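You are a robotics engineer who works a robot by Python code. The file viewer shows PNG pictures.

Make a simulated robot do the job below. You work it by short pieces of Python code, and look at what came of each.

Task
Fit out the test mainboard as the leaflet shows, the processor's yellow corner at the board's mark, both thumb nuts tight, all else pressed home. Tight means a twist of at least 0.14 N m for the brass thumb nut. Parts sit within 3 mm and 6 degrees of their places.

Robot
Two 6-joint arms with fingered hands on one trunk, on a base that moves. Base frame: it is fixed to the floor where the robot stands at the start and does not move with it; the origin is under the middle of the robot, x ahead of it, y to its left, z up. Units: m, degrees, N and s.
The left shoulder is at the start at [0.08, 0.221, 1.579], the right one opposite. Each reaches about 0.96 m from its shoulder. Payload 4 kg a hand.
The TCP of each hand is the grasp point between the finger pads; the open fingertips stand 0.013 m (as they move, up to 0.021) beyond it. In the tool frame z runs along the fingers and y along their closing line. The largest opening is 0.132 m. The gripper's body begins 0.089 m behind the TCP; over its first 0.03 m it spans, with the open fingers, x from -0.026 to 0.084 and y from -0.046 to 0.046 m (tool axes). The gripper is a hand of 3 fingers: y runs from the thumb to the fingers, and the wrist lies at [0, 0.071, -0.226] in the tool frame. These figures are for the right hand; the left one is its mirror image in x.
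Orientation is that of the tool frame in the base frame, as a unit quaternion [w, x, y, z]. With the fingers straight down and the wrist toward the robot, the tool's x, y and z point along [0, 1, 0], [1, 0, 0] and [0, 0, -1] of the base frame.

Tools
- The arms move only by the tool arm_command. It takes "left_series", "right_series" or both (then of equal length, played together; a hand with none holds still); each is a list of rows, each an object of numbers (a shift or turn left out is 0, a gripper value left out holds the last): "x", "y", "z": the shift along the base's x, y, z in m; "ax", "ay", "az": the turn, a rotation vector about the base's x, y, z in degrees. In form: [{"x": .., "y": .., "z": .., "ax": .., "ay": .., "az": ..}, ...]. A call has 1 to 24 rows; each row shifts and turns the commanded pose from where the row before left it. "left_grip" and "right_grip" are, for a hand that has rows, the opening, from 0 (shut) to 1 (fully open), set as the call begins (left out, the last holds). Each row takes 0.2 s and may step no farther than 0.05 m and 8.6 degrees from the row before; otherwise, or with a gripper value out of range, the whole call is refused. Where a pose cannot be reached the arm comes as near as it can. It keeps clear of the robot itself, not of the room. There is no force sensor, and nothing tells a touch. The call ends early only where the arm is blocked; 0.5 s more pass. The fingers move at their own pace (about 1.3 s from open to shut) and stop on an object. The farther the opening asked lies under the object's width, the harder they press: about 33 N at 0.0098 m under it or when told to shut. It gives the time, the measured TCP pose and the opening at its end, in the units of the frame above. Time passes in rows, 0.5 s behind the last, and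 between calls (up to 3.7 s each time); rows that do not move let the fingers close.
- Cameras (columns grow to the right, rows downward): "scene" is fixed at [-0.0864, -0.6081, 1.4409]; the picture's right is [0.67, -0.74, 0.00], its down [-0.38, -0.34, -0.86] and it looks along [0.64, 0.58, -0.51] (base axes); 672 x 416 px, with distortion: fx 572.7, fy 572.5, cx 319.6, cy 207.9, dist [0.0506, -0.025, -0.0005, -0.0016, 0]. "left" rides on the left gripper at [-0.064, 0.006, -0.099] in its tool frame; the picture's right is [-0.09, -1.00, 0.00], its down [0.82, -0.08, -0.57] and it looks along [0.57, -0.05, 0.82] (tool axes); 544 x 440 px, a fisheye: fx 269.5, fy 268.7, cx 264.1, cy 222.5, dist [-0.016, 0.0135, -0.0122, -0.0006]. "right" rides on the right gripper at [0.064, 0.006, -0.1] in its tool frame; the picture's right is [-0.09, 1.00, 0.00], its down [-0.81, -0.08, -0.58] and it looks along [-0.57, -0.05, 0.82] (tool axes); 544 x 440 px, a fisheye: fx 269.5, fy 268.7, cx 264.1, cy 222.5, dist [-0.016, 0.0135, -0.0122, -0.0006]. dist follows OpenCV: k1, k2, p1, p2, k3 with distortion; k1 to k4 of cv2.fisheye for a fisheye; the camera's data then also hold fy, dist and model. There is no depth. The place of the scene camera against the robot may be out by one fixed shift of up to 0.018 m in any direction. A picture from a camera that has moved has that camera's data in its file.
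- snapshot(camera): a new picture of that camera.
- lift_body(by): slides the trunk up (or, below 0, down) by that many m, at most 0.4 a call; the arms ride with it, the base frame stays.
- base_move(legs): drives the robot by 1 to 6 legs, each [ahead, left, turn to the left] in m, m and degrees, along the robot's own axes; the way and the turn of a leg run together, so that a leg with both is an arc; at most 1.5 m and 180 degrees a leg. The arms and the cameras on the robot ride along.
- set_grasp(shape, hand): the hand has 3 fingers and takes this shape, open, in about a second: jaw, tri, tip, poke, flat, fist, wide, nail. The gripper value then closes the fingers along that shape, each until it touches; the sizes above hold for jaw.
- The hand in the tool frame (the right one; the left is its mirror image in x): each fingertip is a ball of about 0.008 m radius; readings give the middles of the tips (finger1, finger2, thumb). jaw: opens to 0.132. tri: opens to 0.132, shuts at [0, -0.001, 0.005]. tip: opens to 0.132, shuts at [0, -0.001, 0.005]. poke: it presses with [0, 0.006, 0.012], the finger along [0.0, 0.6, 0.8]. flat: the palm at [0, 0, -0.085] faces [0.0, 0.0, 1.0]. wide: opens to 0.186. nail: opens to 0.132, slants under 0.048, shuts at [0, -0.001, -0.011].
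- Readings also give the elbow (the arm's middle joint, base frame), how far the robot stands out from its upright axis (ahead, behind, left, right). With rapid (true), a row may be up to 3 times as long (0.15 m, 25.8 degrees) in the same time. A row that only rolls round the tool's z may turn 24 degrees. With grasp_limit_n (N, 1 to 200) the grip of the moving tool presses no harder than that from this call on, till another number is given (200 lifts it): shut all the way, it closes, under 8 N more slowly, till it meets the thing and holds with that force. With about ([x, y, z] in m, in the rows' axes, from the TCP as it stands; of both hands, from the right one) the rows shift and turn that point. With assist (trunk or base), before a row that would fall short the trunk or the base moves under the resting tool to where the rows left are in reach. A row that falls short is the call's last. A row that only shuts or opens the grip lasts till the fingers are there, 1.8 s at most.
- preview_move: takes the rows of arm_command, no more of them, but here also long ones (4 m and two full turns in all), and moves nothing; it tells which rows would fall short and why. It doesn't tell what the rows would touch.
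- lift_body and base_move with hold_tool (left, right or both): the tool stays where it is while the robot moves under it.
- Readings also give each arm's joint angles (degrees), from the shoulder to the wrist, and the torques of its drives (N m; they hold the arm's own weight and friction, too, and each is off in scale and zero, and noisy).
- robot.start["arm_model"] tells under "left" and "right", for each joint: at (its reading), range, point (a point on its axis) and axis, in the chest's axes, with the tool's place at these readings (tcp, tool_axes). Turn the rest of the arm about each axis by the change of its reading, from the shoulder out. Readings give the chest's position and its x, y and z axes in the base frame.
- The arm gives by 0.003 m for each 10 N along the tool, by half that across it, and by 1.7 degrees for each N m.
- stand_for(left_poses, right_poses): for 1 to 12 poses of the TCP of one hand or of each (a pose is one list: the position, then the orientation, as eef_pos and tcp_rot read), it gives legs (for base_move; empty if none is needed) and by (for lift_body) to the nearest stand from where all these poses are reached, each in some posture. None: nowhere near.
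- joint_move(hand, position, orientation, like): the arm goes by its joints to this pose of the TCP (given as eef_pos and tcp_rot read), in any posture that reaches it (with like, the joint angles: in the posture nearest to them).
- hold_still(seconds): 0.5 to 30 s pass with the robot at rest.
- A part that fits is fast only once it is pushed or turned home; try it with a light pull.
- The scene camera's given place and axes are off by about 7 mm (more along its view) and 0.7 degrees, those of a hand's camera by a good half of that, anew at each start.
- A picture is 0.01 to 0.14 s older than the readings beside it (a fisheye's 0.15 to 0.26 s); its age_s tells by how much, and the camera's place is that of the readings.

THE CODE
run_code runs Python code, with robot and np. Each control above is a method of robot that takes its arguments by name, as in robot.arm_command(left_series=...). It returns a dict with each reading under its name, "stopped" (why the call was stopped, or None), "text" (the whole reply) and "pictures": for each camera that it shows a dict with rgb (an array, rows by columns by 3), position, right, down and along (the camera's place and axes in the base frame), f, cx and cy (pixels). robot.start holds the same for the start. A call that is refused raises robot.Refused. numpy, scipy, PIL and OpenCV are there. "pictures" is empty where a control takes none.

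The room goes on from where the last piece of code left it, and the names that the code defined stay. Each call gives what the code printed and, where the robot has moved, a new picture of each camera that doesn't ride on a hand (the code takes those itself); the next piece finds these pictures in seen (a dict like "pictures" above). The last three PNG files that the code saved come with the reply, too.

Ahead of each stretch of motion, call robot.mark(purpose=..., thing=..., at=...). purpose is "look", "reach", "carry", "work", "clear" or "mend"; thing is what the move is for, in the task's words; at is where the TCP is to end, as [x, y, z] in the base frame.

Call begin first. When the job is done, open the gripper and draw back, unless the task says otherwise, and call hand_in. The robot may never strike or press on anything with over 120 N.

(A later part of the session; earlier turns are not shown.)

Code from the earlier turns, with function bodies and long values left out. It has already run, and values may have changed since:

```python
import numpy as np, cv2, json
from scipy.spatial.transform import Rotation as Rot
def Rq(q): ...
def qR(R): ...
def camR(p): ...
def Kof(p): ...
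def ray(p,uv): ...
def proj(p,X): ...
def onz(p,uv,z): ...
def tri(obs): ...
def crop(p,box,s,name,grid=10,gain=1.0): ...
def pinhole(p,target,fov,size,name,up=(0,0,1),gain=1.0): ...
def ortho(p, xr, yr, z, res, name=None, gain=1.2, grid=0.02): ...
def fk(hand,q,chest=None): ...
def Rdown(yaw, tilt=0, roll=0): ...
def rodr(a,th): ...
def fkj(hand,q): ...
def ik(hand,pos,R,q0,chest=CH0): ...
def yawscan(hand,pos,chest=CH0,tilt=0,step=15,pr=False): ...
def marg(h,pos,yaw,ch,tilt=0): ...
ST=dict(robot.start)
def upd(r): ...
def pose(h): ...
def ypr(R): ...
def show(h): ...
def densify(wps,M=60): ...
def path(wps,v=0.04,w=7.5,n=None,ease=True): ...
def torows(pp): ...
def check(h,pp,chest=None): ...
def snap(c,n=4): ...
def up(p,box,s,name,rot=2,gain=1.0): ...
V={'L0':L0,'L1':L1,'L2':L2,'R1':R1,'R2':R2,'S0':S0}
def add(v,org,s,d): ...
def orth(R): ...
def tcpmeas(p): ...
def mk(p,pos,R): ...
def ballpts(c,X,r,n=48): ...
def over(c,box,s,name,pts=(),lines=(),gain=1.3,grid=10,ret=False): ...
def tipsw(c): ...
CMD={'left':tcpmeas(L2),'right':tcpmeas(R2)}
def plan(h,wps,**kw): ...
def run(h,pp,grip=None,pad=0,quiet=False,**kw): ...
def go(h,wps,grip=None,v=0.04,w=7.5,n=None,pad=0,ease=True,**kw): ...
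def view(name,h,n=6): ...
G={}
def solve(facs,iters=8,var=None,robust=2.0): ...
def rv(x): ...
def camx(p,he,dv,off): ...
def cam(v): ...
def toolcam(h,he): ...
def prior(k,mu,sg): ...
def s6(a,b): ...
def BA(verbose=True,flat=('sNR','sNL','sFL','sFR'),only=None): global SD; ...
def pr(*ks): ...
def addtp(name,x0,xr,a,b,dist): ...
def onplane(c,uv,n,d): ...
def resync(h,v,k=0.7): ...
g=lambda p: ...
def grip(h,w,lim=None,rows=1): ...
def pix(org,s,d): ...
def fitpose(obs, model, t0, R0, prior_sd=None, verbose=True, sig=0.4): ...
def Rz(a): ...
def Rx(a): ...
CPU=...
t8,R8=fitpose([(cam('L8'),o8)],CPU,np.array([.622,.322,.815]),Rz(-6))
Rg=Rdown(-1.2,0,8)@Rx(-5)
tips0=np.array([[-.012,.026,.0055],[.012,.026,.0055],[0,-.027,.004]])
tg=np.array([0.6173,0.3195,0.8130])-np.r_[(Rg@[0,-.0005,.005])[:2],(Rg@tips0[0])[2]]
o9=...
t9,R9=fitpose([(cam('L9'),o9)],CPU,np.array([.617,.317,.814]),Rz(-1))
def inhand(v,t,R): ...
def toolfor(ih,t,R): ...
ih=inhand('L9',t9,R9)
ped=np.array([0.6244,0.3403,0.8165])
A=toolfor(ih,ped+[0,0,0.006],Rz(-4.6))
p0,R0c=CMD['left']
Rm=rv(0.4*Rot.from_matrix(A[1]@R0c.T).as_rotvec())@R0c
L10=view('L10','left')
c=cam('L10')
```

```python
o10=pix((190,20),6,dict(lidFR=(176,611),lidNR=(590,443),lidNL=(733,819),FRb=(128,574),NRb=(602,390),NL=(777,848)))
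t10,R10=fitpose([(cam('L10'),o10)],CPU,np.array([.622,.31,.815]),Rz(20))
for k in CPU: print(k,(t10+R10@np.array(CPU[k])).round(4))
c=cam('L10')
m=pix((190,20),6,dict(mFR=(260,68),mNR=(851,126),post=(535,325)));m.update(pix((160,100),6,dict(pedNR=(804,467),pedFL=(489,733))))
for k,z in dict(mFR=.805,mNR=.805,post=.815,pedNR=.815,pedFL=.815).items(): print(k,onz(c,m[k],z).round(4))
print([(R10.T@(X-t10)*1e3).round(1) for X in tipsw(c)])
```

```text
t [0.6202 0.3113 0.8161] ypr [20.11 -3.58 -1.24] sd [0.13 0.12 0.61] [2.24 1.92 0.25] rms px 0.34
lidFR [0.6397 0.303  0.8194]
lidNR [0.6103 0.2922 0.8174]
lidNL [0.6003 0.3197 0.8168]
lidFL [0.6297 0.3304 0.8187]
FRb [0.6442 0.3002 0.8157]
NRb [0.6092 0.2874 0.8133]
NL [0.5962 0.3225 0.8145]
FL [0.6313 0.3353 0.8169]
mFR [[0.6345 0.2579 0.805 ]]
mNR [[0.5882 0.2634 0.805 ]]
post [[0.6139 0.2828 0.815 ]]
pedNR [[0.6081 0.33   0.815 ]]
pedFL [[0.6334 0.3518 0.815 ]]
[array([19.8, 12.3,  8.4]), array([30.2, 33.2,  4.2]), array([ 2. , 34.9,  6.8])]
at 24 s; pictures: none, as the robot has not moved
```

```python
p0,R0c=CMD['left']
robot.mark(purpose='mend',thing='processor',at=[0.62,0.311,0.85])
go('left',[(p0+[0,0,0.009],R0c),(np.array([0.620,0.312,0.848]),Rdown(18))],grip=0.016,v=0.012,w=7)
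upd(robot.set_grasp(shape='nail',hand='left'));print(ST['left_width'],ST['left_fingertips'])
grip('left',0.047,rows=1)
L11=view('L11','left');c=cam('L11');show('left')
over(c,(0,0,544,440),2,'a.png',pts=[ballpts(c,X,.008) for X in tipsw(c)],gain=1.3,grid=20);
over(c,(130,60,400,290),5,'b.png',pts=[ballpts(c,X,.008) for X in tipsw(c)],gain=1.4);
```

```text
left t25.9 at [0.6189 0.3112 0.8468] err mm [-1.1 -0.8 -1.2] deg [ 0.32  0.05 -0.18] w 0.0159 q [14.0, 20.1, 0.0, 47.4, 2.5, -107.3, 4.0] tau [1.87, 15.43, 0.06, 5.16, -0.03, -0.46, -0.16] stopped None
0.1318 [[-0.0121, 0.0722, 0.0066], [0.0118, 0.0718, 0.0058], [-0.0002, -0.0739, 0.0054]]
left t29.5 w 0.0465 tips [[-0.0119, 0.0308, -0.0105], [0.0117, 0.032, -0.0106], [0.0003, -0.0324, -0.0124]] at [0.6194, 0.3113, 0.8469] stopped None
left t=29.5 [0.6194 0.3113 0.8469] (np.float64(17.82), array([-4.0e-04,  2.8e-03, -1.0e+00])) w 0.0465 q [14.0, 20.1, 0.0, 47.4, 2.6, -107.3, 3.9] tau [0.9, 14.41, 0.4, 5.54, -0.12, -0.51, -0.18] stopped None
at 30 s; pictures: scene, a.png, b.png
```

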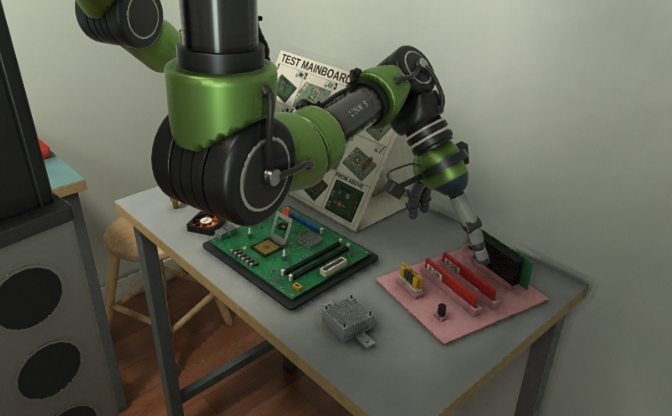

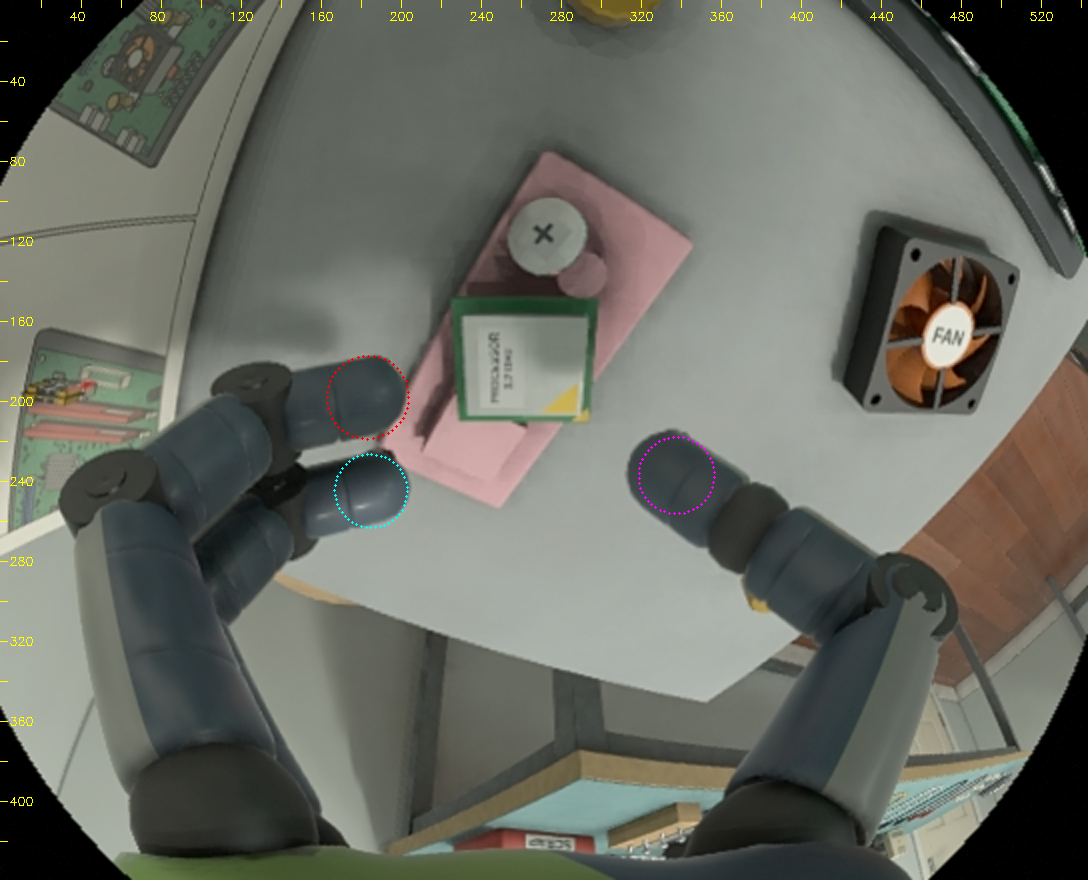

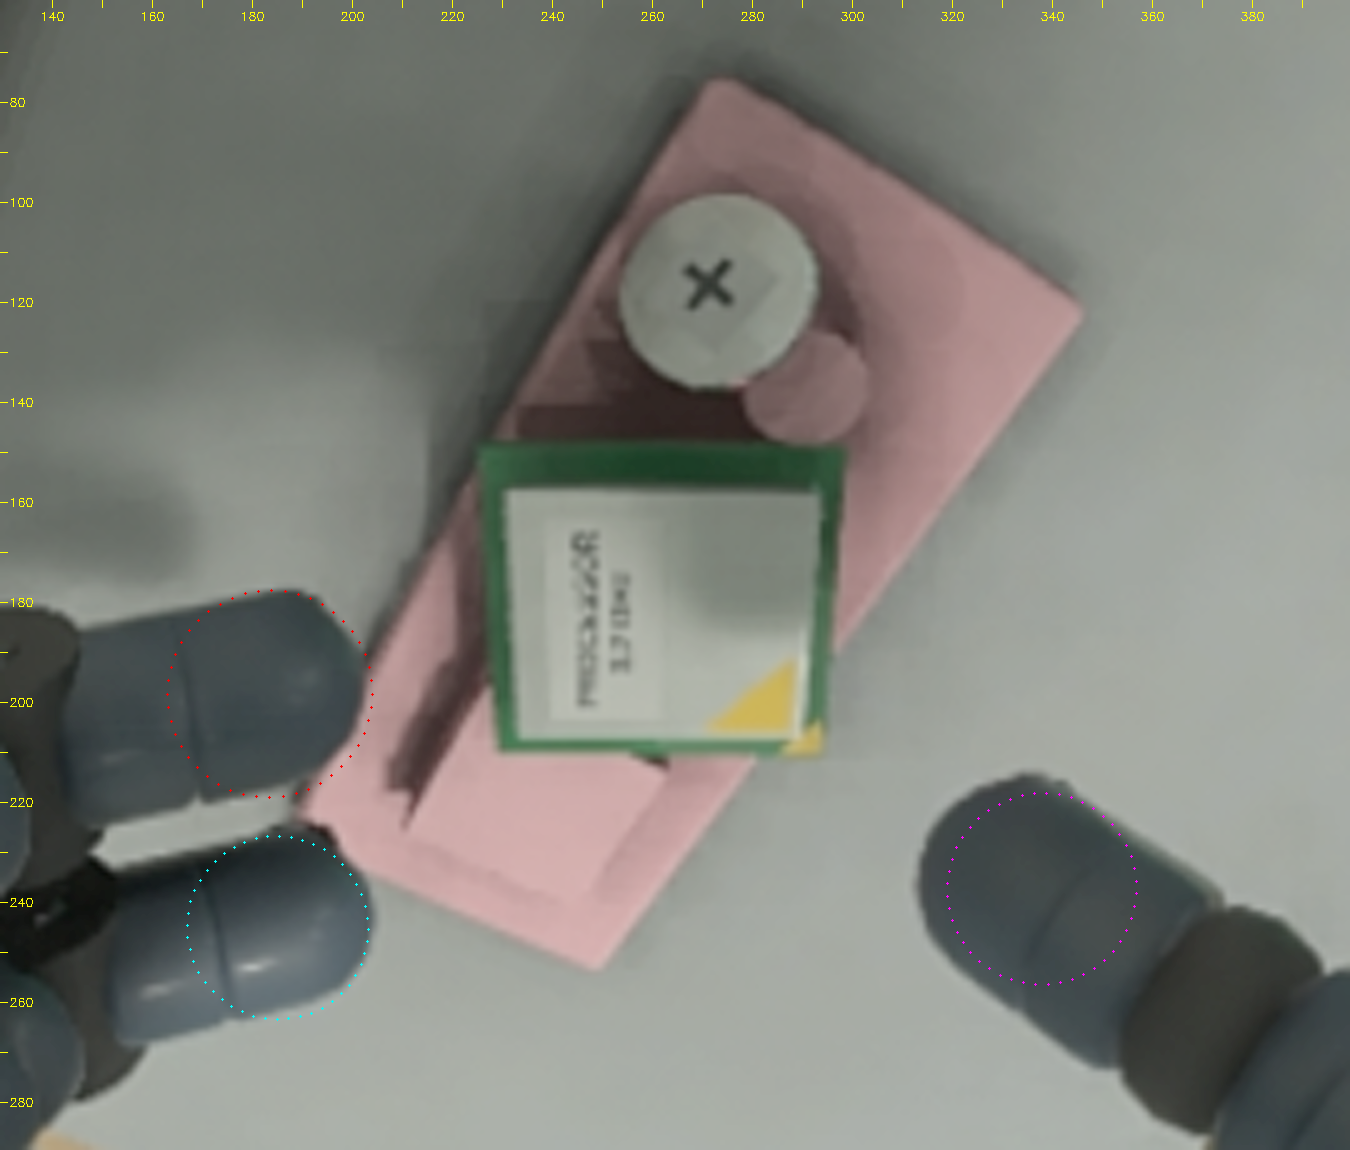

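```python
o11=pix((130,60),5,dict(lidFR=(503,488),lidNR=(820,490),lidNL=(802,741),lidFL=(518,738),FRb=(478,443),NRb=(847,447),NL=(823,756),FL=(499,751)))
t11,R11=fitpose([(cam('L11'),o11)],CPU,np.array([.622,.31,.815]),Rz(20))
tc=toolcam('left',G['he_left'])
print('thumb joints',onplane(tc,[(335,236),(373,263),(448,303)],[1,0,0],0).round(4))
print('finger joints',onplane(tc,[(126,191),(55,241)],[1,0,0],-.0205).round(4))
resync('left','L11',1.0)
yaw=Rot.from_matrix(R11).as_euler('ZYX',degrees=True)[0]
tg=np.r_[t11[:2],t11[2]-0.0075];print(tg,yaw)
go('left',[(tg+[0,0,0.02],Rdown(yaw)),(tg,Rdown(yaw))],v=0.01,pad=1)
L12=view('L12','left');c=cam('L12')
over(c,(150,130,380,300),5,'a.png',pts=[ballpts(c,X,.008) for X in tipsw(c)]+[[t11+R11@np.array(x) for x in CPU.values()]],gain=1.4);
```

```text
t [0.619  0.3107 0.8168] ypr [22.7   1.17 -1.73] sd [0.16 0.31 0.62] [1.3  1.31 0.34] rms px 0.53
thumb joints [[ 0.     -0.0311 -0.012 ]
 [ 0.     -0.0435 -0.0279]
 [ 0.     -0.0704 -0.05  ]]
finger joints [[-0.0205  0.0489 -0.022 ]
 [-0.0205  0.0604 -0.0518]]
resync [-0.83 -0.34 -0.95] [ 0.2  -0.01 -0.14]
[0.61901669 0.31065222 0.80930658] 22.700184192561373
left t31.1 at [0.6192 0.3109 0.8088] err mm [ 0.2  0.2 -0.5] deg [-0.16 -0.03  0.4 ] w 0.0473 q [14.8, 27.5, 0.0, 27.2, 5.5, -94.3, 6.6] tau [0.57, 16.12, 0.08, 4.51, 0.06, -0.5, -0.17] stopped None
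at 31 s; pictures: scene, a.png
```

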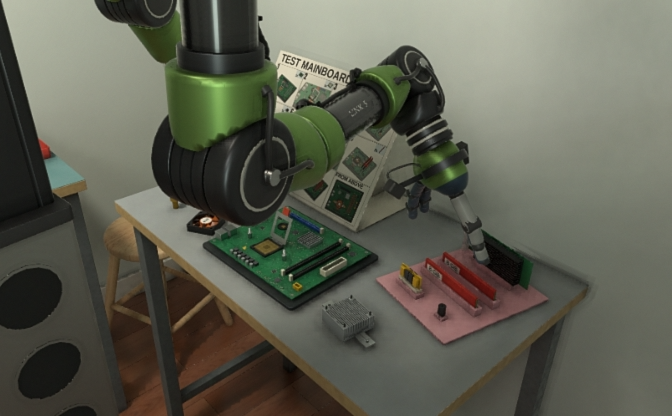

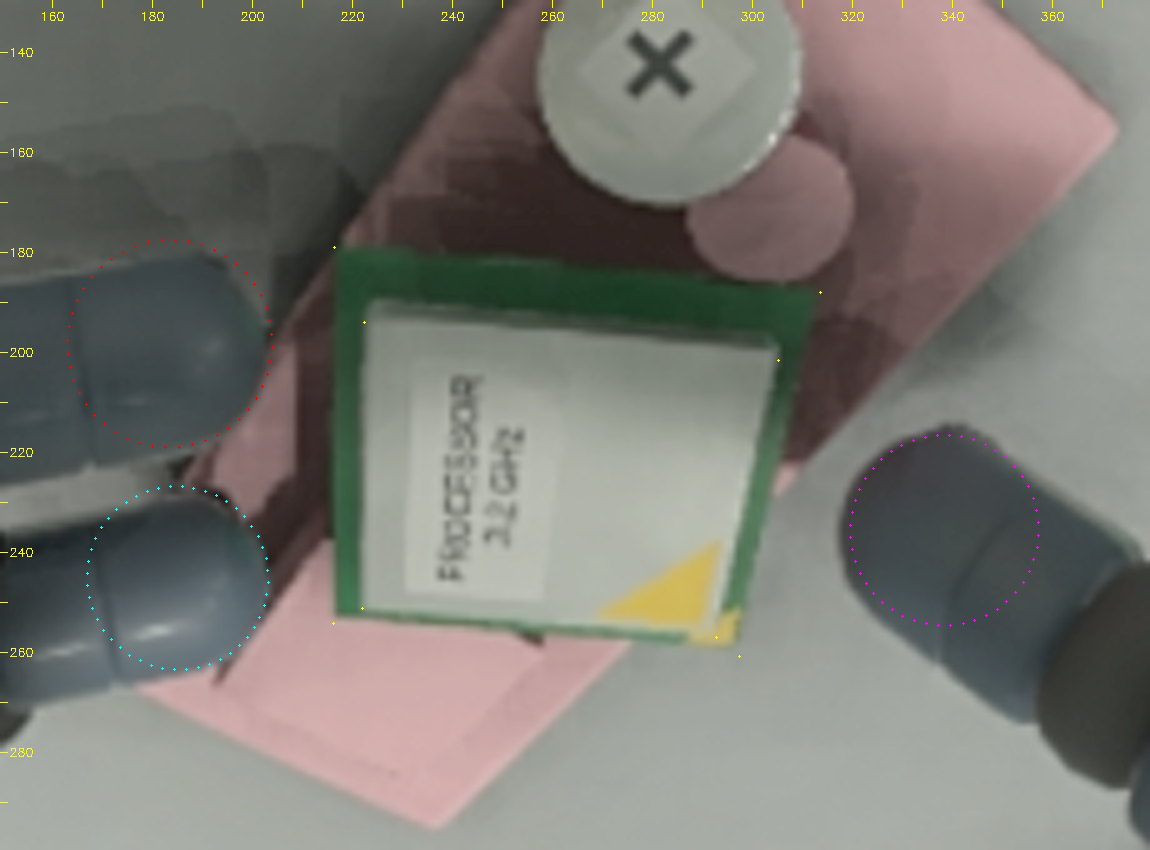

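```python
CPU=dict(lidFR=(.0157,-.0146,.0026),lidNR=(-.0157,-.0146,.0026),lidNL=(-.0157,.0146,.0026),lidFL=(.0157,.0146,.0026),FRb=(.0187,-.0187,-.0016),NRb=(-.0187,-.0187,-.0016),NL=(-.0187,.0187,0),FL=(.0187,.0187,0))
o12=pix((150,130),5,dict(lidFR=(364,314),lidNR=(778,350),lidNL=(716,630),lidFL=(362,603),FRb=(337,247),NRb=(816,288),NL=(737,646),FL=(335,615)))
t12,R12=fitpose([(cam('L12'),o12)],CPU,t11,R11)
print([(R12.T@(X-t12)*1e3).round(1) for X in tipsw(cam('L12'))])
fitpose([(cam('L12'),o12),(cam('L11'),o11)],CPU,t11,R11)
```

```text
t [0.619  0.3107 0.8152] ypr [22.69  0.66 -0.99] sd [0.15 0.24 0.35] [0.58 0.54 0.24] rms px 0.44
[array([ 30.9, -11.8,   4.1]), array([32. , 11.8,  4.6]), array([-32.7,  -0.4,   4.8])]
t [0.6189 0.3109 0.8152] ypr [22.7   0.75 -0.95] sd [0.11 0.19 0.32] [0.57 0.65 0.2 ] rms px 0.55
at 31 s; pictures: none, as the robot has not moved
```

```python
p0,R0c=CMD['left']
run('left',[CMD['left'],(p0+[0,0,-0.001],R0c)],grip=0,pad=5,grasp_limit_n=5)
L13=view('L13','left');c=cam('L13');print(ST['left_fingertips'])
over(c,(150,130,380,300),5,'a.png',pts=[ballpts(c,X,.008) for X in tipsw(c)]+[[t12+R12@np.array(x) for x in CPU.values()]],gain=1.4);
```

```text
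left t32.8 at [0.6195 0.3111 0.8088] err mm [0.5 0.4 0.5] deg [-0.16 -0.03  0.14] w 0.0316 q [14.9, 28.0, 0.0, 26.5, 5.5, -94.0, 6.5] tau [1.86, 14.1, 0.69, 3.06, -0.21, -0.39, -0.1] stopped None
[[-0.0117, 0.0218, -0.0103], [0.0122, 0.025, -0.0114], [0.0002, -0.023, -0.0124]]
at 33 s; pictures: scene, a.png
```

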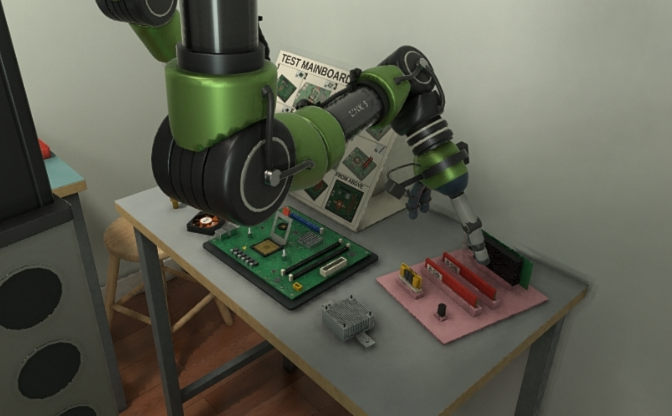

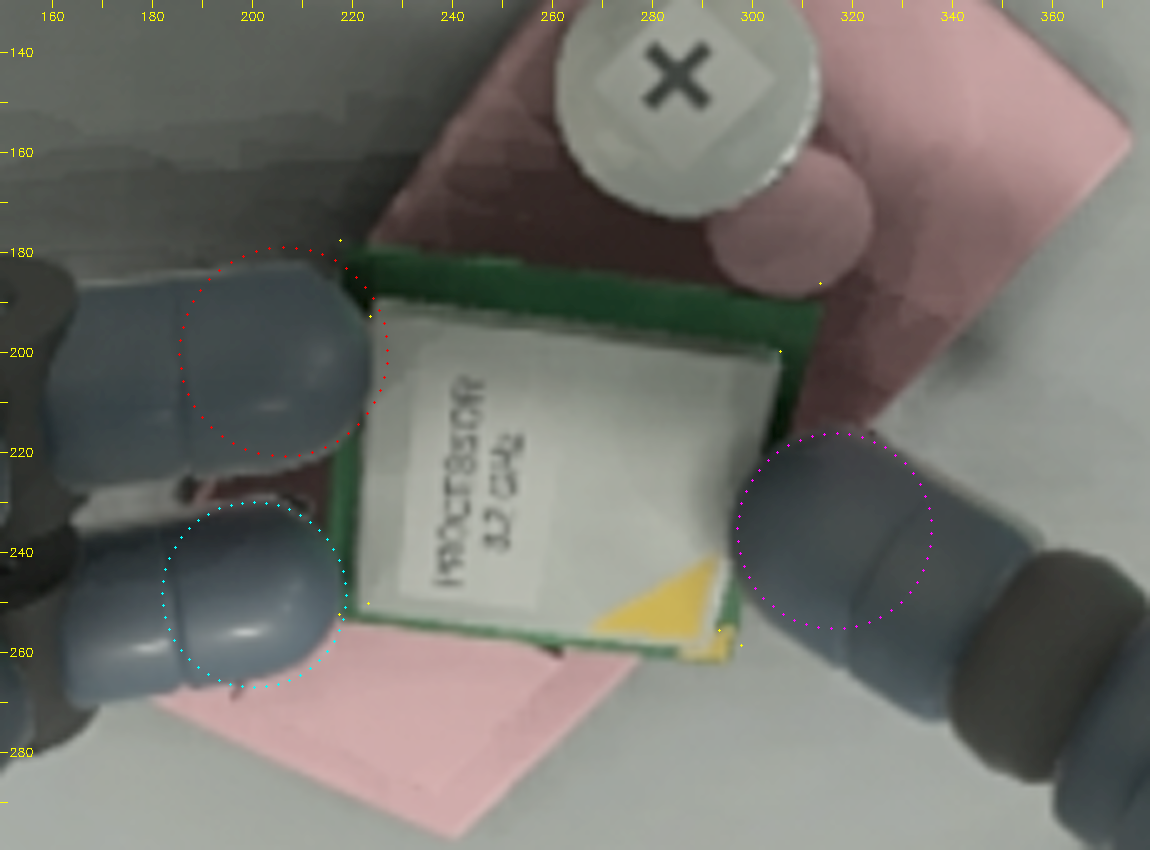

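```python
p0,R0c=CMD['left']
robot.mark(purpose='carry',thing='processor (set flat on its block for a new grip)',at=[0.621,0.341,0.812])
go('left',[(p0+[0,0,0.010],R0c)],v=0.003,pad=2)
L14=view('L14','left');c=cam('L14');print(ST['left_fingertips'])
over(c,(150,130,380,300),5,'a.png',pts=[ballpts(c,X,.008) for X in tipsw(c)]+[[t12+R12@np.array(x) for x in CPU.values()]],gain=1.4);
```

```text
left t34.8 at [0.6201 0.312  0.8171] err mm [ 1.1  1.3 -1.2] deg [-0.13 -0.19  0.3 ] w 0.0 q [14.9, 24.8, 0.0, 34.1, 5.5, -98.5, 6.9] tau [0.96, 15.75, 0.43, 4.54, -0.01, -0.51, -0.16] stopped None
[[-0.0115, 0.0055, -0.0098], [0.0118, 0.0063, -0.011], [-0.0005, -0.0066, -0.0119]]
at 35 s; pictures: scene, a.png
```

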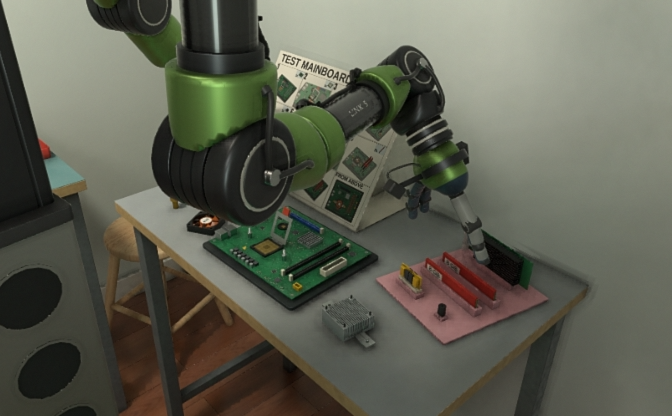

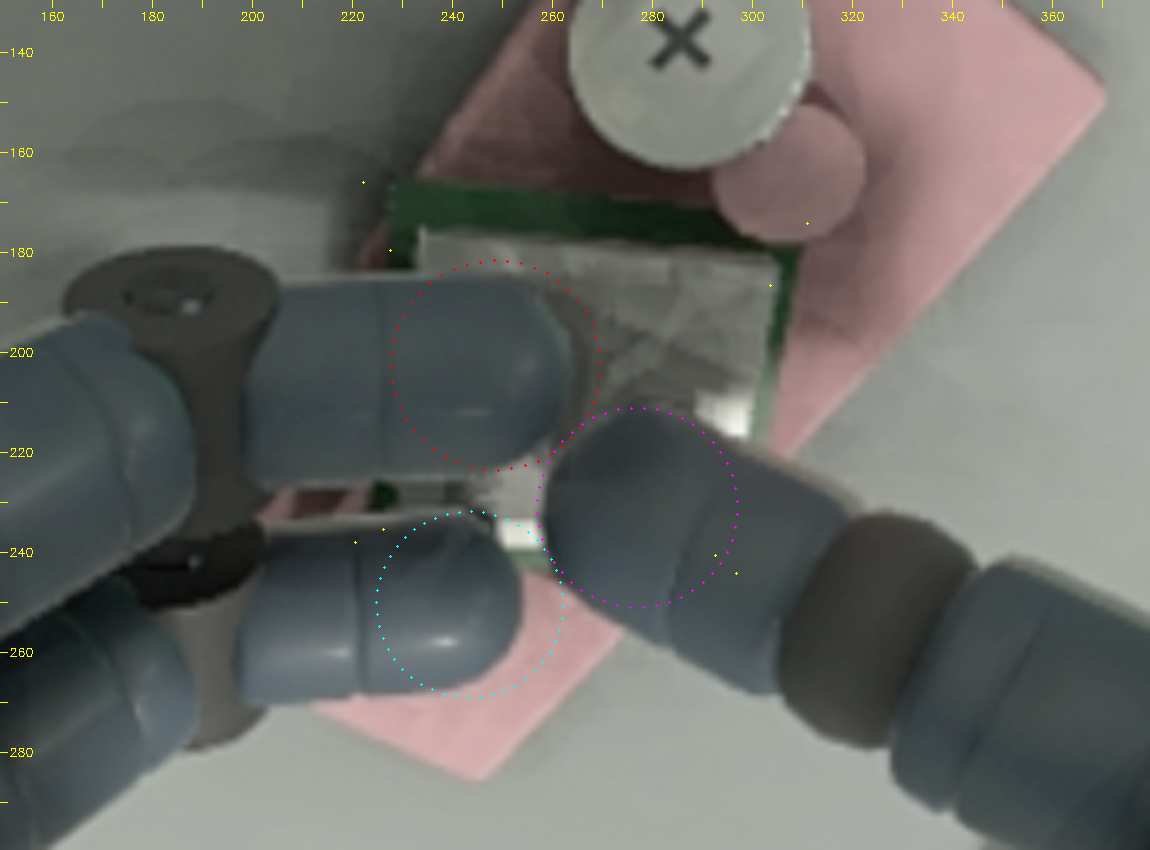

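```python
robot.mark(purpose='mend',thing='processor',at=[0.619,0.311,0.803])
grip('left',0.047,rows=4)
L15=view('L15','left');c=cam('L15')
over(c,(150,130,380,300),5,'a.png',pts=[ballpts(c,X,.008) for X in tipsw(c)],gain=1.4);
crop(L14,(190,175,320,280),9,'b.png',gain=2.2)
crop(L15,(150,170,230,280),9,'c.png',gain=2.2)
```

```text
left t36.6 w 0.0459 tips [[-0.0125, 0.0312, -0.0098], [0.0125, 0.0306, -0.0096], [0.0005, -0.0318, -0.0125]] at [0.6201, 0.3121, 0.8172] stopped None
at 37 s; pictures: scene, a.png, b.png, c.png
```

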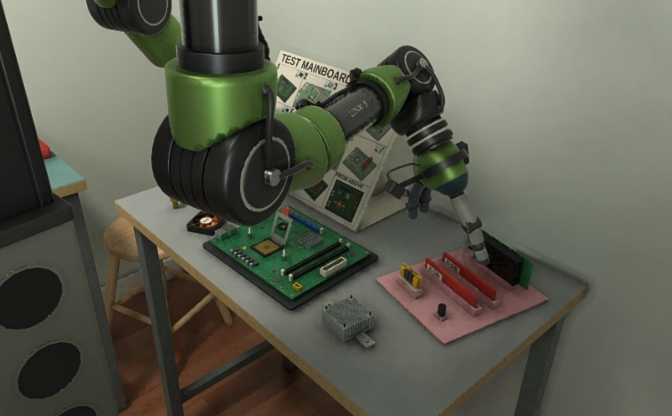

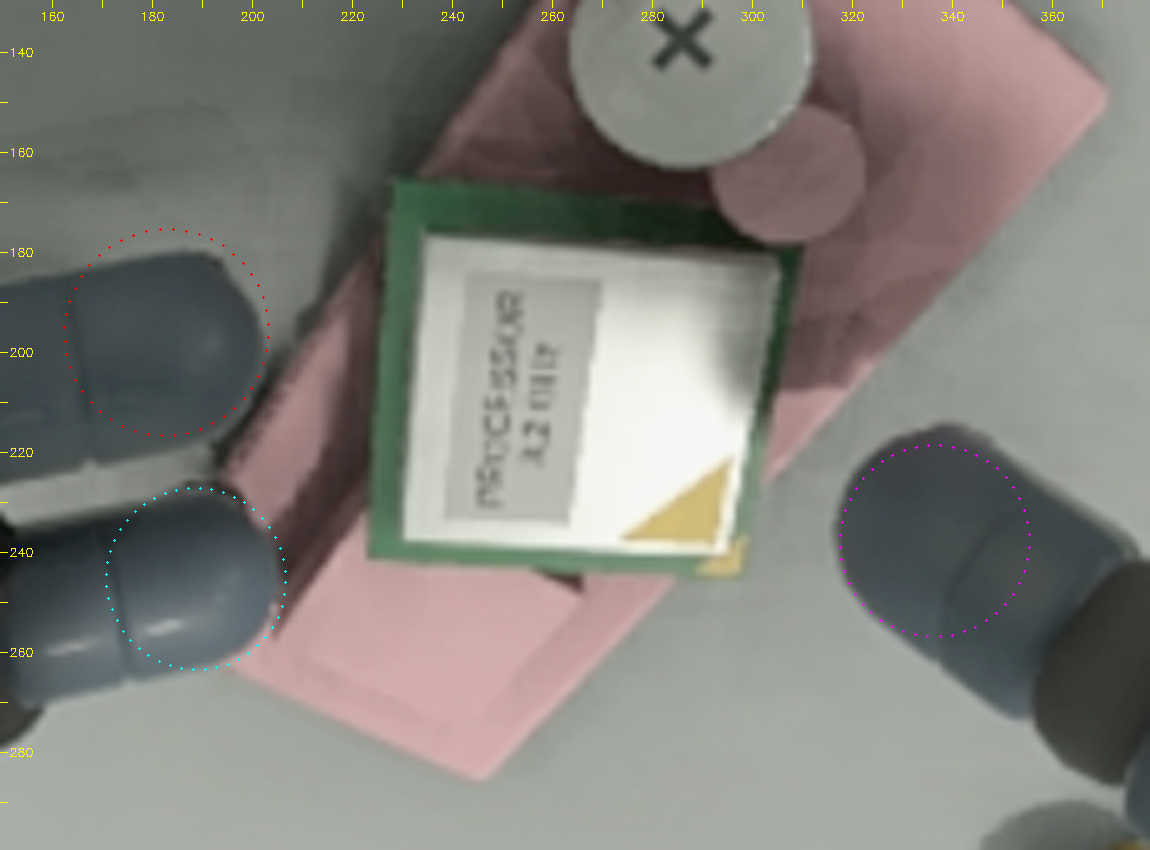

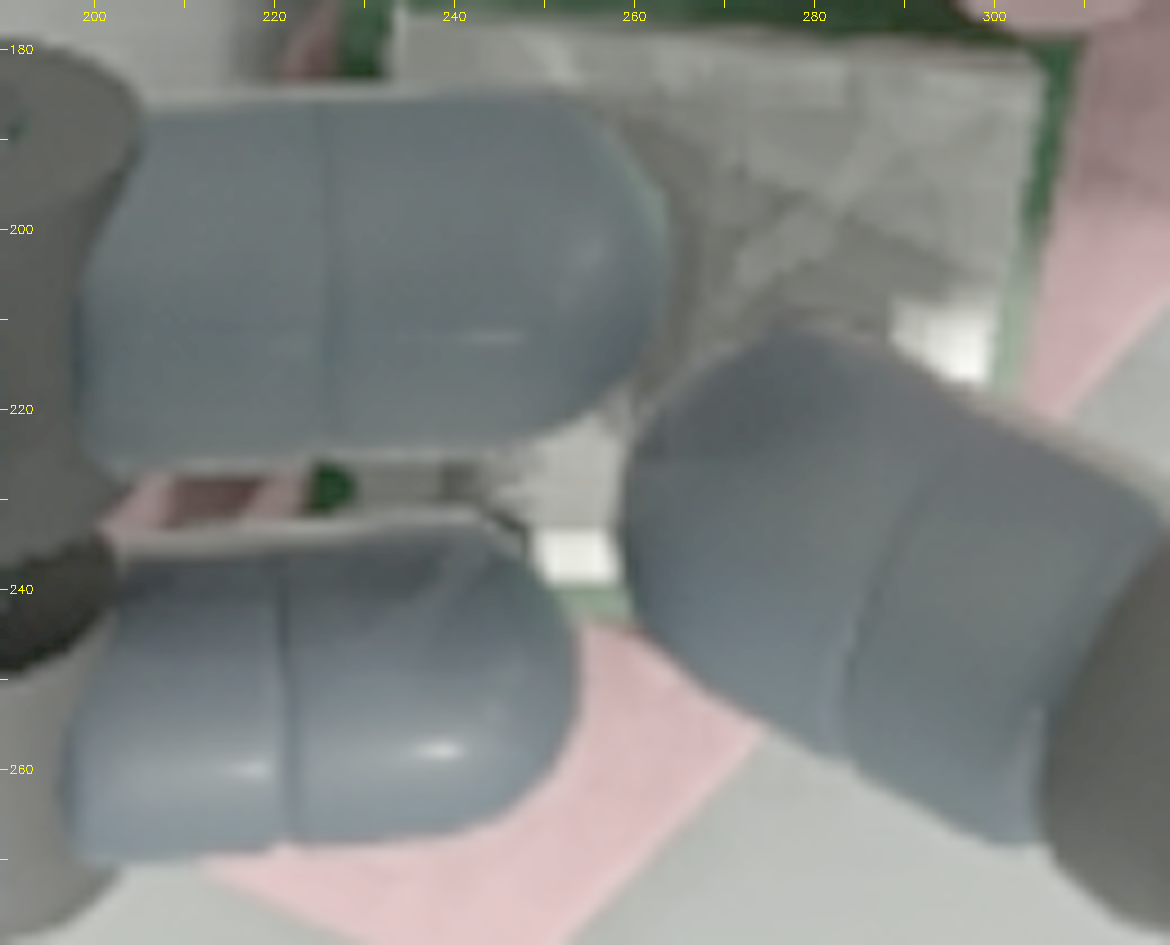

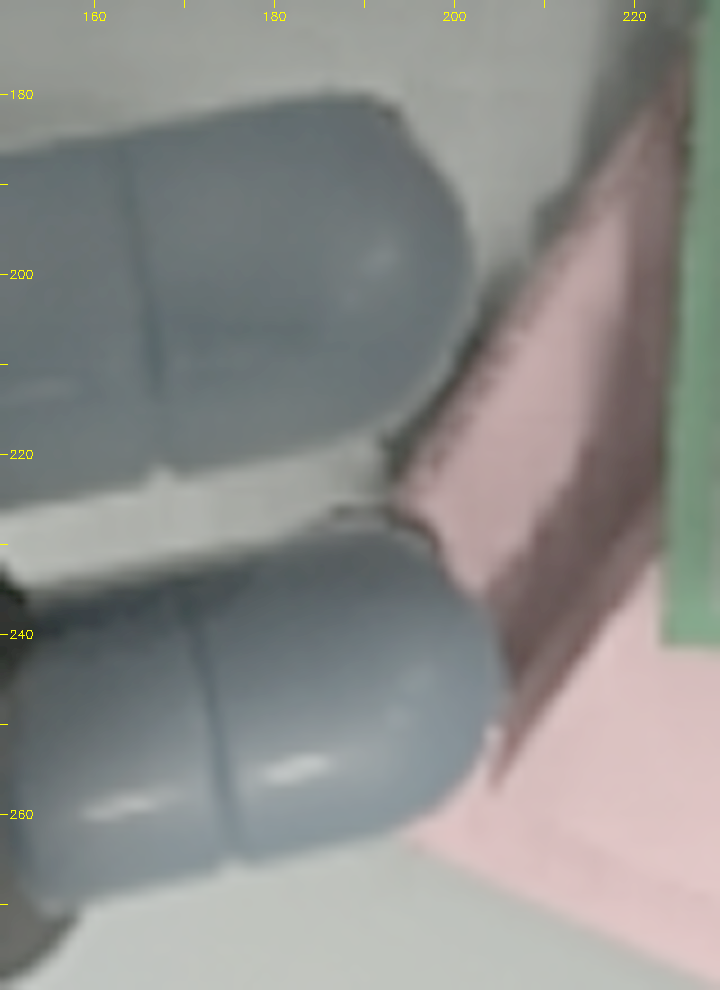

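```python
o15=pix((150,130),5,dict(lidFR=(423,234),lidNR=(781,266),lidNL=(727,556),lidFL=(402,539),FRb=(393,177),NL=(744,577),FL=(366,557)))
t15,R15=fitpose([(cam('L15'),o15)],CPU,t11,R11)
for k in CPU: print(k,(t15+R15@np.array(CPU[k])).round(4))
c=cam('L15');crop(L15,(190,60,400,300),5,'a.png',gain=1.4)
print([(R15.T@(X-t15)*1e3).round(1) for X in tipsw(c)],np.round(tipsw(c),4))
```

```text
t [0.6169 0.3113 0.8121] ypr [20.75 -4.35  9.38] sd [0.16 0.28 0.51] [0.92 0.9  0.28] rms px 0.26
lidFR [0.6368 0.303  0.8135]
lidNR [0.6075 0.2919 0.8111]
lidNL [0.5969 0.3187 0.8159]
lidFL [0.6262 0.3298 0.8183]
FRb [0.6411 0.3011 0.8089]
NRb [0.6062 0.2879 0.8061]
NL [0.5927 0.3219 0.8138]
FL [0.6276 0.3351 0.8166]
[array([35.4, -9.3, 15.5]), array([33.8, 15.3, 11.2]), array([-27.7,   2.2,  21. ])] [[0.6531 0.3125 0.8285]
 [0.6427 0.3353 0.8282]
 [0.59   0.2998 0.8311]]
at 37 s; pictures: a.png
```

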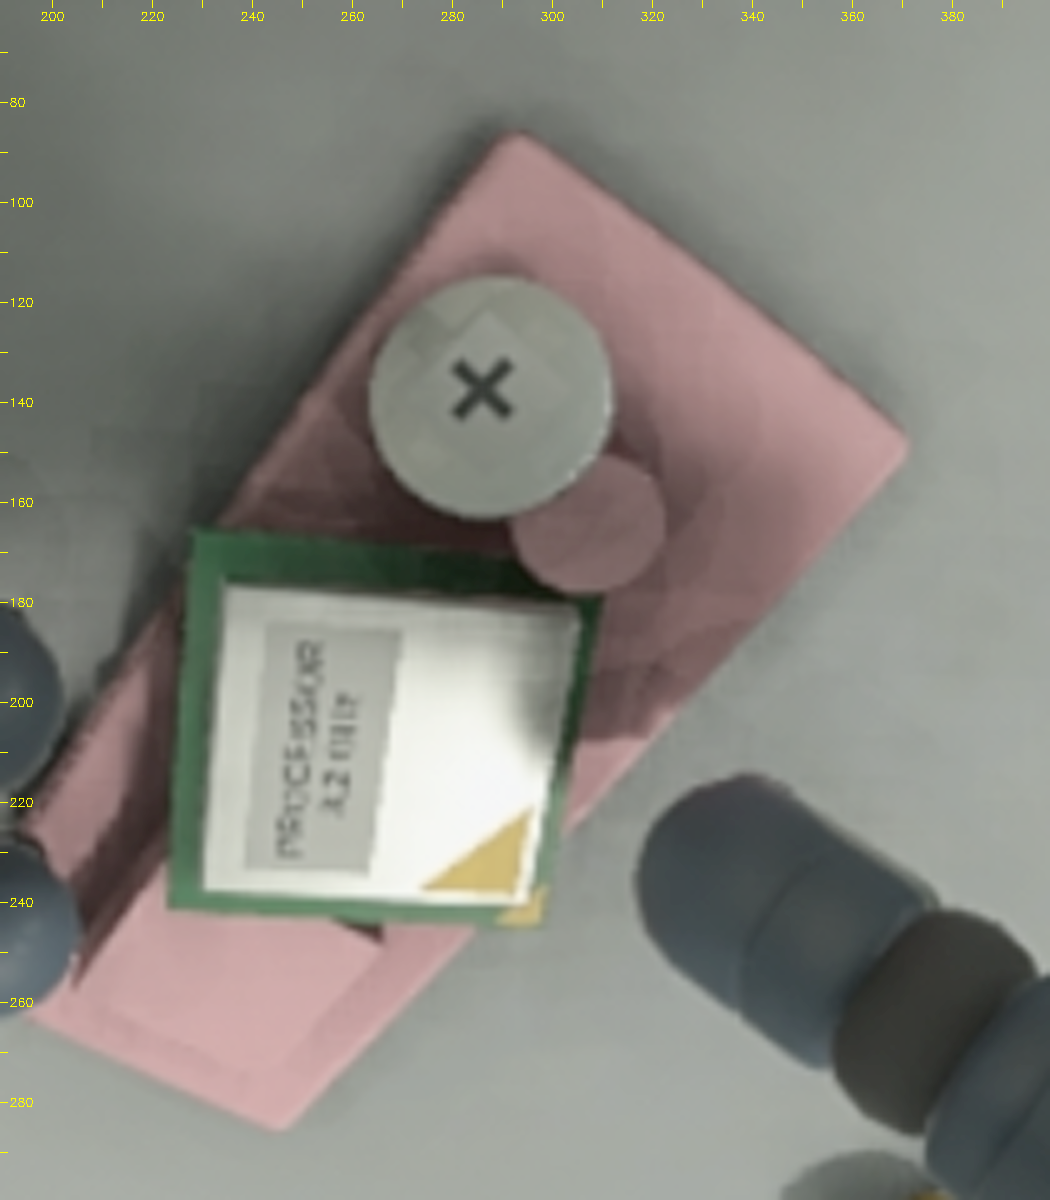

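```python
c=cam('L15');m=pix((190,60),5,dict(mFR=(515,128),mNR=(912,445),mNL=(279,1136),post=(588,524),pedNR=(384,945),pedFL=(76,988)))
for k,z in dict(mFR=.806,mNR=.806,mNL=.806,post=.814,pedNR=.814,pedFL=.814).items(): print(k,onz(c,m[k],z).round(4))
resync('left','L15',1.0)
Rg=Rdown(20.5,2,11)
tn=np.array([[-.012,.025,-.0103],[.012,.025,-.0103],[0,-.026,-.0123]])
ctr=t15+R15@np.array([0,.0015,0])
tg=np.r_[ctr[:2]-(Rg@[0,-.0005,-.0113])[:2],0.8122-(Rg@tn[2])[2]]
print(tg,[(tg+Rg@x).round(4) for x in tn],[(R15.T@(tg+Rg@x-t15)*1e3).round(1) for x in tn])
go('left',[(tg+[0,0,0.011],Rg),(tg,Rg)],v=0.005,w=5,pad=2)
L16=view('L16','left');c=cam('L16');print(ST['left_fingertips'])
over(c,(150,130,380,300),5,'a.png',pts=[ballpts(c,X,.008) for X in tipsw(c)]+[[t15+R15@np.array(x) for x in CPU.values()]],gain=1.4);
```

```text
mFR [[0.6336 0.2583 0.806 ]]
mNR [[0.5881 0.2633 0.806 ]]
mNL [[0.599  0.3706 0.806 ]]
post [[0.6128 0.2833 0.814 ]]
pedNR [[0.6059 0.3311 0.814 ]]
pedFL [[0.6314 0.3517 0.814 ]]
resync [0.48 1.12 0.34] [-0.21 -0.17  0.32]
[0.61642499 0.31505652 0.80104073] [array([0.6444, 0.3108, 0.8097]), array([0.636 , 0.3328, 0.8143]), array([0.5925, 0.3036, 0.8122])] [array([ 25.3, -10.8,  -2.6]), array([25.6, 13.2, -1.9]), array([-25.5,   1.7,   1.7])]
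left t38.3 at [0.6152 0.3142 0.8013] err mm [-1.2 -0.9  0.3] deg [ 0.02  0.02 -0.15] w 0.0458 q [9.5, 30.9, 0.0, 18.7, -1.5, -88.7, 15.7] tau [0.81, 16.23, 0.13, 3.65, -0.01, -0.31, -0.19] stopped None
[[-0.0125, 0.0312, -0.0098], [0.0125, 0.0306, -0.0096], [0.0005, -0.0318, -0.0125]]
at 38 s; pictures: scene, a.png
```

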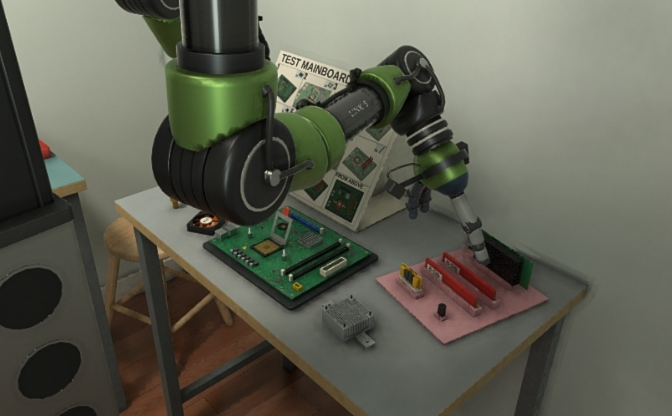

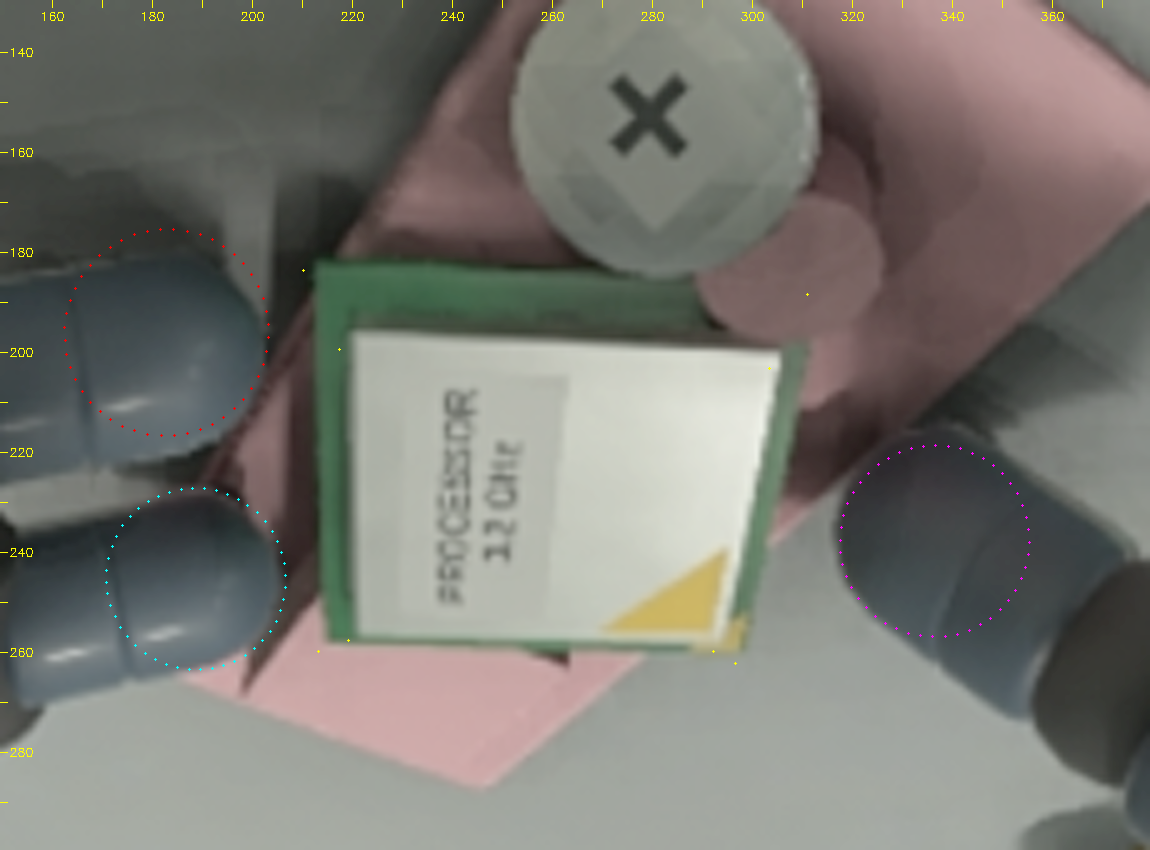

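```python
o16=pix((150,130),5,dict(lidFR=(352,329),lidNR=(781,352),lidNL=(726,640),lidFL=(356,633),FRb=(314,259),NL=(745,653),FL=(328,642)))
t16,R16=fitpose([(cam('L16'),o16)],CPU,t15,R15)
print([(R16.T@(X-t16)*1e3).round(1) for X in tipsw(cam('L16'))],np.round(tipsw(cam('L16'))-t16+t15,4))
p0,R0c=CMD['left']
go('left',[(p0+[0,0,-0.002],R0c)],n=1,pad=2)
L17=view('L17','left');c=cam('L17');print(ST['left_fingertips'])
over(c,(150,130,380,300),5,'a.png',pts=[ballpts(c,X,.008) for X in tipsw(c)],gain=1.4);
def shift(a,b,box):
    x0,y0,x1,y1=box;f=lambda p:cv2.cvtColor(p['rgb'][y0:y1,x0:x1],cv2.COLOR_RGB2GRAY).astype(np.float32)
    A,B=f(a),f(b);A=(A-A.mean())/A.std();B=(B-B.mean())/B.std();M=np.eye(2,3,dtype=np.float32)
    s=cv2.phaseCorrelate(A,B)[0];M[:,2]=s
    try: cc,M=cv2.findTransformECC(A,B,M,cv2.MOTION_TRANSLATION,(3,100,1e-6),None,3)
    except Exception as e: cc=0
    return M[:,2].round(2),round(cc,3)
print('cpu',shift(L16,L17,(225,200,300,265)),'coin',shift(L16,L17,(265,138,295,168)),'f1',shift(L16,L17,(110,170,190,230)),'thumb',shift(L16,L17,(340,225,400,290)))
c16=cam('L16');print('expected',proj(mk(c16,c16['position']+[0,0,-.002],camR(c16)),t16)-proj(c16,t16))
```

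```text
t [0.6165 0.3102 0.8115] ypr [20.77 -4.7  10.05] sd [0.13 0.32 0.31] [0.53 0.52 0.3 ] rms px 0.39
[array([ 30.7, -11.2,  -2.7]), array([30.5, 13.8, -2.5]), array([-31.9,   2.7,   3. ])] [[0.6496 0.3125 0.81  ]
 [0.6403 0.3352 0.8146]
 [0.5861 0.302  0.8129]]
left t39.1 at [0.6151 0.3141 0.801 ] err mm [-1.3 -1.   2. ] deg [ 0.02  0.04 -0.31] w 0.0469 q [9.4, 33.1, 0.0, 14.0, -1.5, -86.3, 15.8] tau [0.84, 16.69, 0.81, 3.55, 0.0, -0.16, -0.22] stopped None
[[-0.0125, 0.0312, -0.0098], [0.0118, 0.0309, -0.0113], [0.0009, -0.0326, -0.0119]]
cpu (array([-1.35,  1.74], dtype=float32), 0.991) coin (array([-1.52,  1.41], dtype=float32), 0.997) f1 (array([-0.44,  0.16], dtype=float32), 0.992) thumb (array([0.78, 0.73], dtype=float32), 0.999)
expected [[-0.27804245  3.68057855]]
at 39 s; pictures: scene, a.png
```

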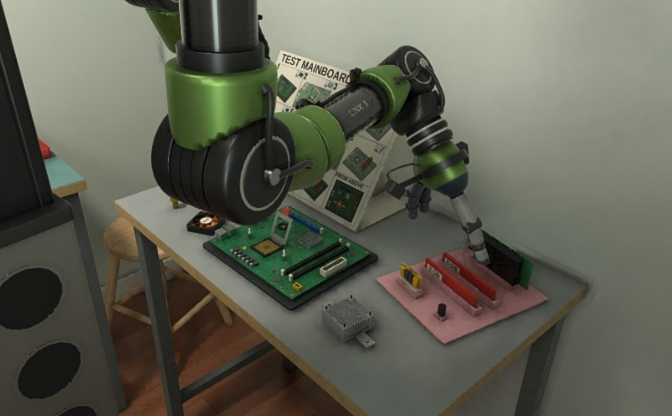

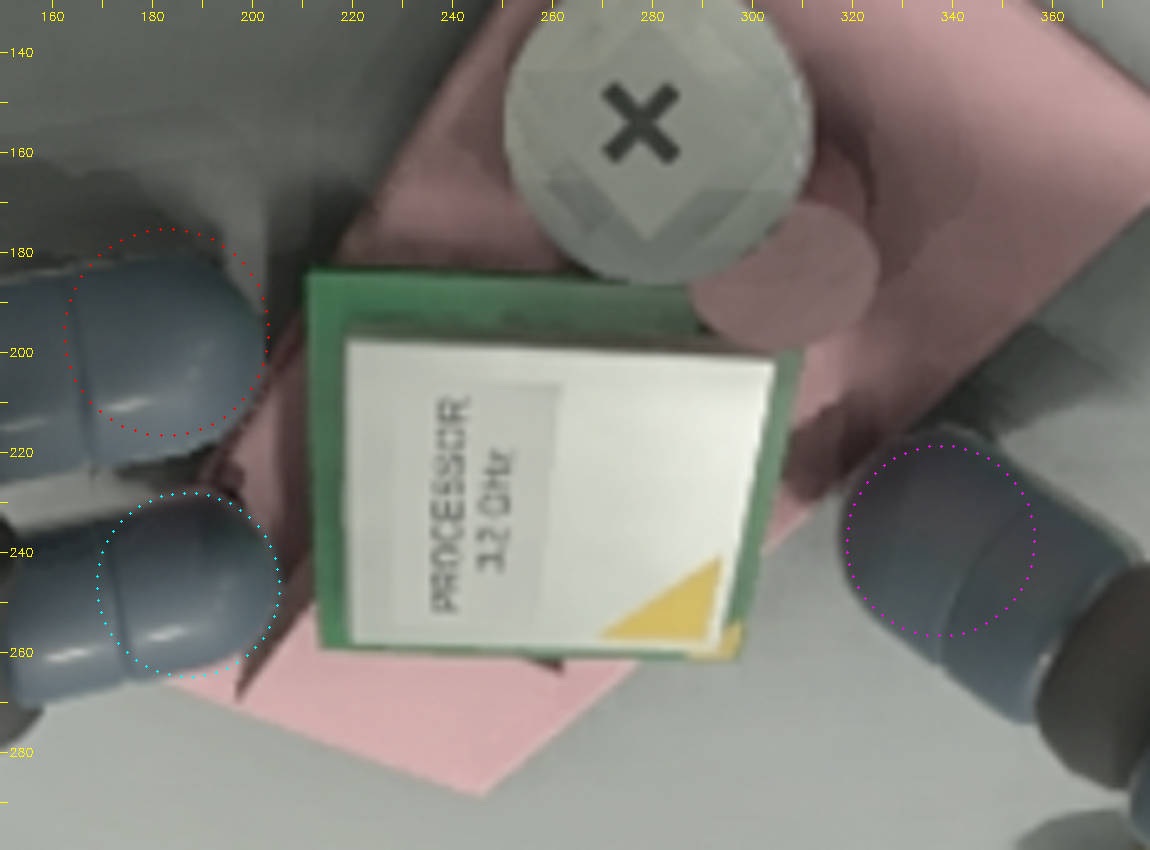

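```python
for v in('L12','L13','L14','L15','L16','L17'):
    s=V[v]['st'];p_,R_,J,_=fkj('left',s['left_joint angles']);ch=np.array(s['chest position'])
    print(v,'fk+chest',(p_+[0.153,0,1.5784]).round(4),'read',s['left_eef_pos'],'cmd',V[v]['cmd'][0].round(4),'chest',ch,s['trunk travel left (down, up)'],'Jz',J[2].round(3),s['left_joint torques'])
print(robot.preview_move(left_series=[dict(z=-0.002)]*4)['text'])
```

```text
L12 fk+chest [0.6144 0.3116 0.8104] read [0.6192, 0.3109, 0.8088] cmd [0.619  0.3107 0.8093] chest [1.5490e-01 1.1000e-03 1.5788e+00] [-0.831, 0.009] Jz [-0.001  0.397  0.189  0.009 -0.069 -0.001] [0.57, 16.12, 0.08, 4.51, 0.06, -0.5, -0.17]
L13 fk+chest [0.6165 0.3128 0.8112] read [0.6195, 0.3111, 0.8088] cmd [0.619  0.3107 0.8083] chest [1.5450e-01 6.0000e-04 1.5789e+00] [-0.831, 0.009] Jz [-0.001  0.399  0.189  0.01  -0.069 -0.001] [1.86, 14.1, 0.69, 3.06, -0.21, -0.39, -0.1]
L14 fk+chest [0.6151 0.3125 0.8205] read [0.6201, 0.312, 0.8171] cmd [0.619  0.3107 0.8183] chest [1.5470e-01 1.1000e-03 1.5788e+00] [-0.831, 0.009] Jz [-0.001  0.398  0.205  0.01  -0.069 -0.001] [0.96, 15.75, 0.43, 4.54, -0.01, -0.51, -0.16]
L15 fk+chest [0.6151 0.3125 0.8205] read [0.6201, 0.3121, 0.8172] cmd [0.619  0.3107 0.8183] chest [1.5470e-01 1.1000e-03 1.5788e+00] [-0.831, 0.009] Jz [-0.001  0.398  0.205  0.01  -0.069 -0.001] [1.2, 15.16, 0.55, 4.36, -0.02, -0.45, -0.11]
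L16 fk+chest [0.6115 0.3161 0.8029] read [0.6152, 0.3142, 0.8013] cmd [0.6164 0.3151 0.801 ] chest [1.5470e-01 8.0000e-04 1.5788e+00] [-0.831, 0.009] Jz [-0.001  0.394  0.168 -0.023 -0.069  0.017] [0.81, 16.23, 0.13, 3.65, -0.01, -0.31, -0.19]
L17 fk+chest [0.6115 0.3154 0.8019] read [0.6151, 0.3141, 0.801] cmd [0.6164 0.3151 0.799 ] chest [ 1.5480e-01 -6.0000e-04  1.5794e+00] [-0.831, 0.009] Jz [-0.001  0.394  0.156 -0.022 -0.07   0.017] [0.84, 16.69, 0.81, 3.55, 0.0, -0.16, -0.22]
left hand would fall short: row 3 (row 3: the arm is stretched; short by 0.004 m and 0.0 degrees; the last pose is in reach with the trunk moved by -0.05 m; with assist the robot looks for a place from which the rows are in reach)
left fingertips at the last pose, as now bent (base frame): [[0.648, 0.312, 0.802], [0.64, 0.334, 0.808], [0.584, 0.301, 0.804]]
at 39 s; pictures: scene
```

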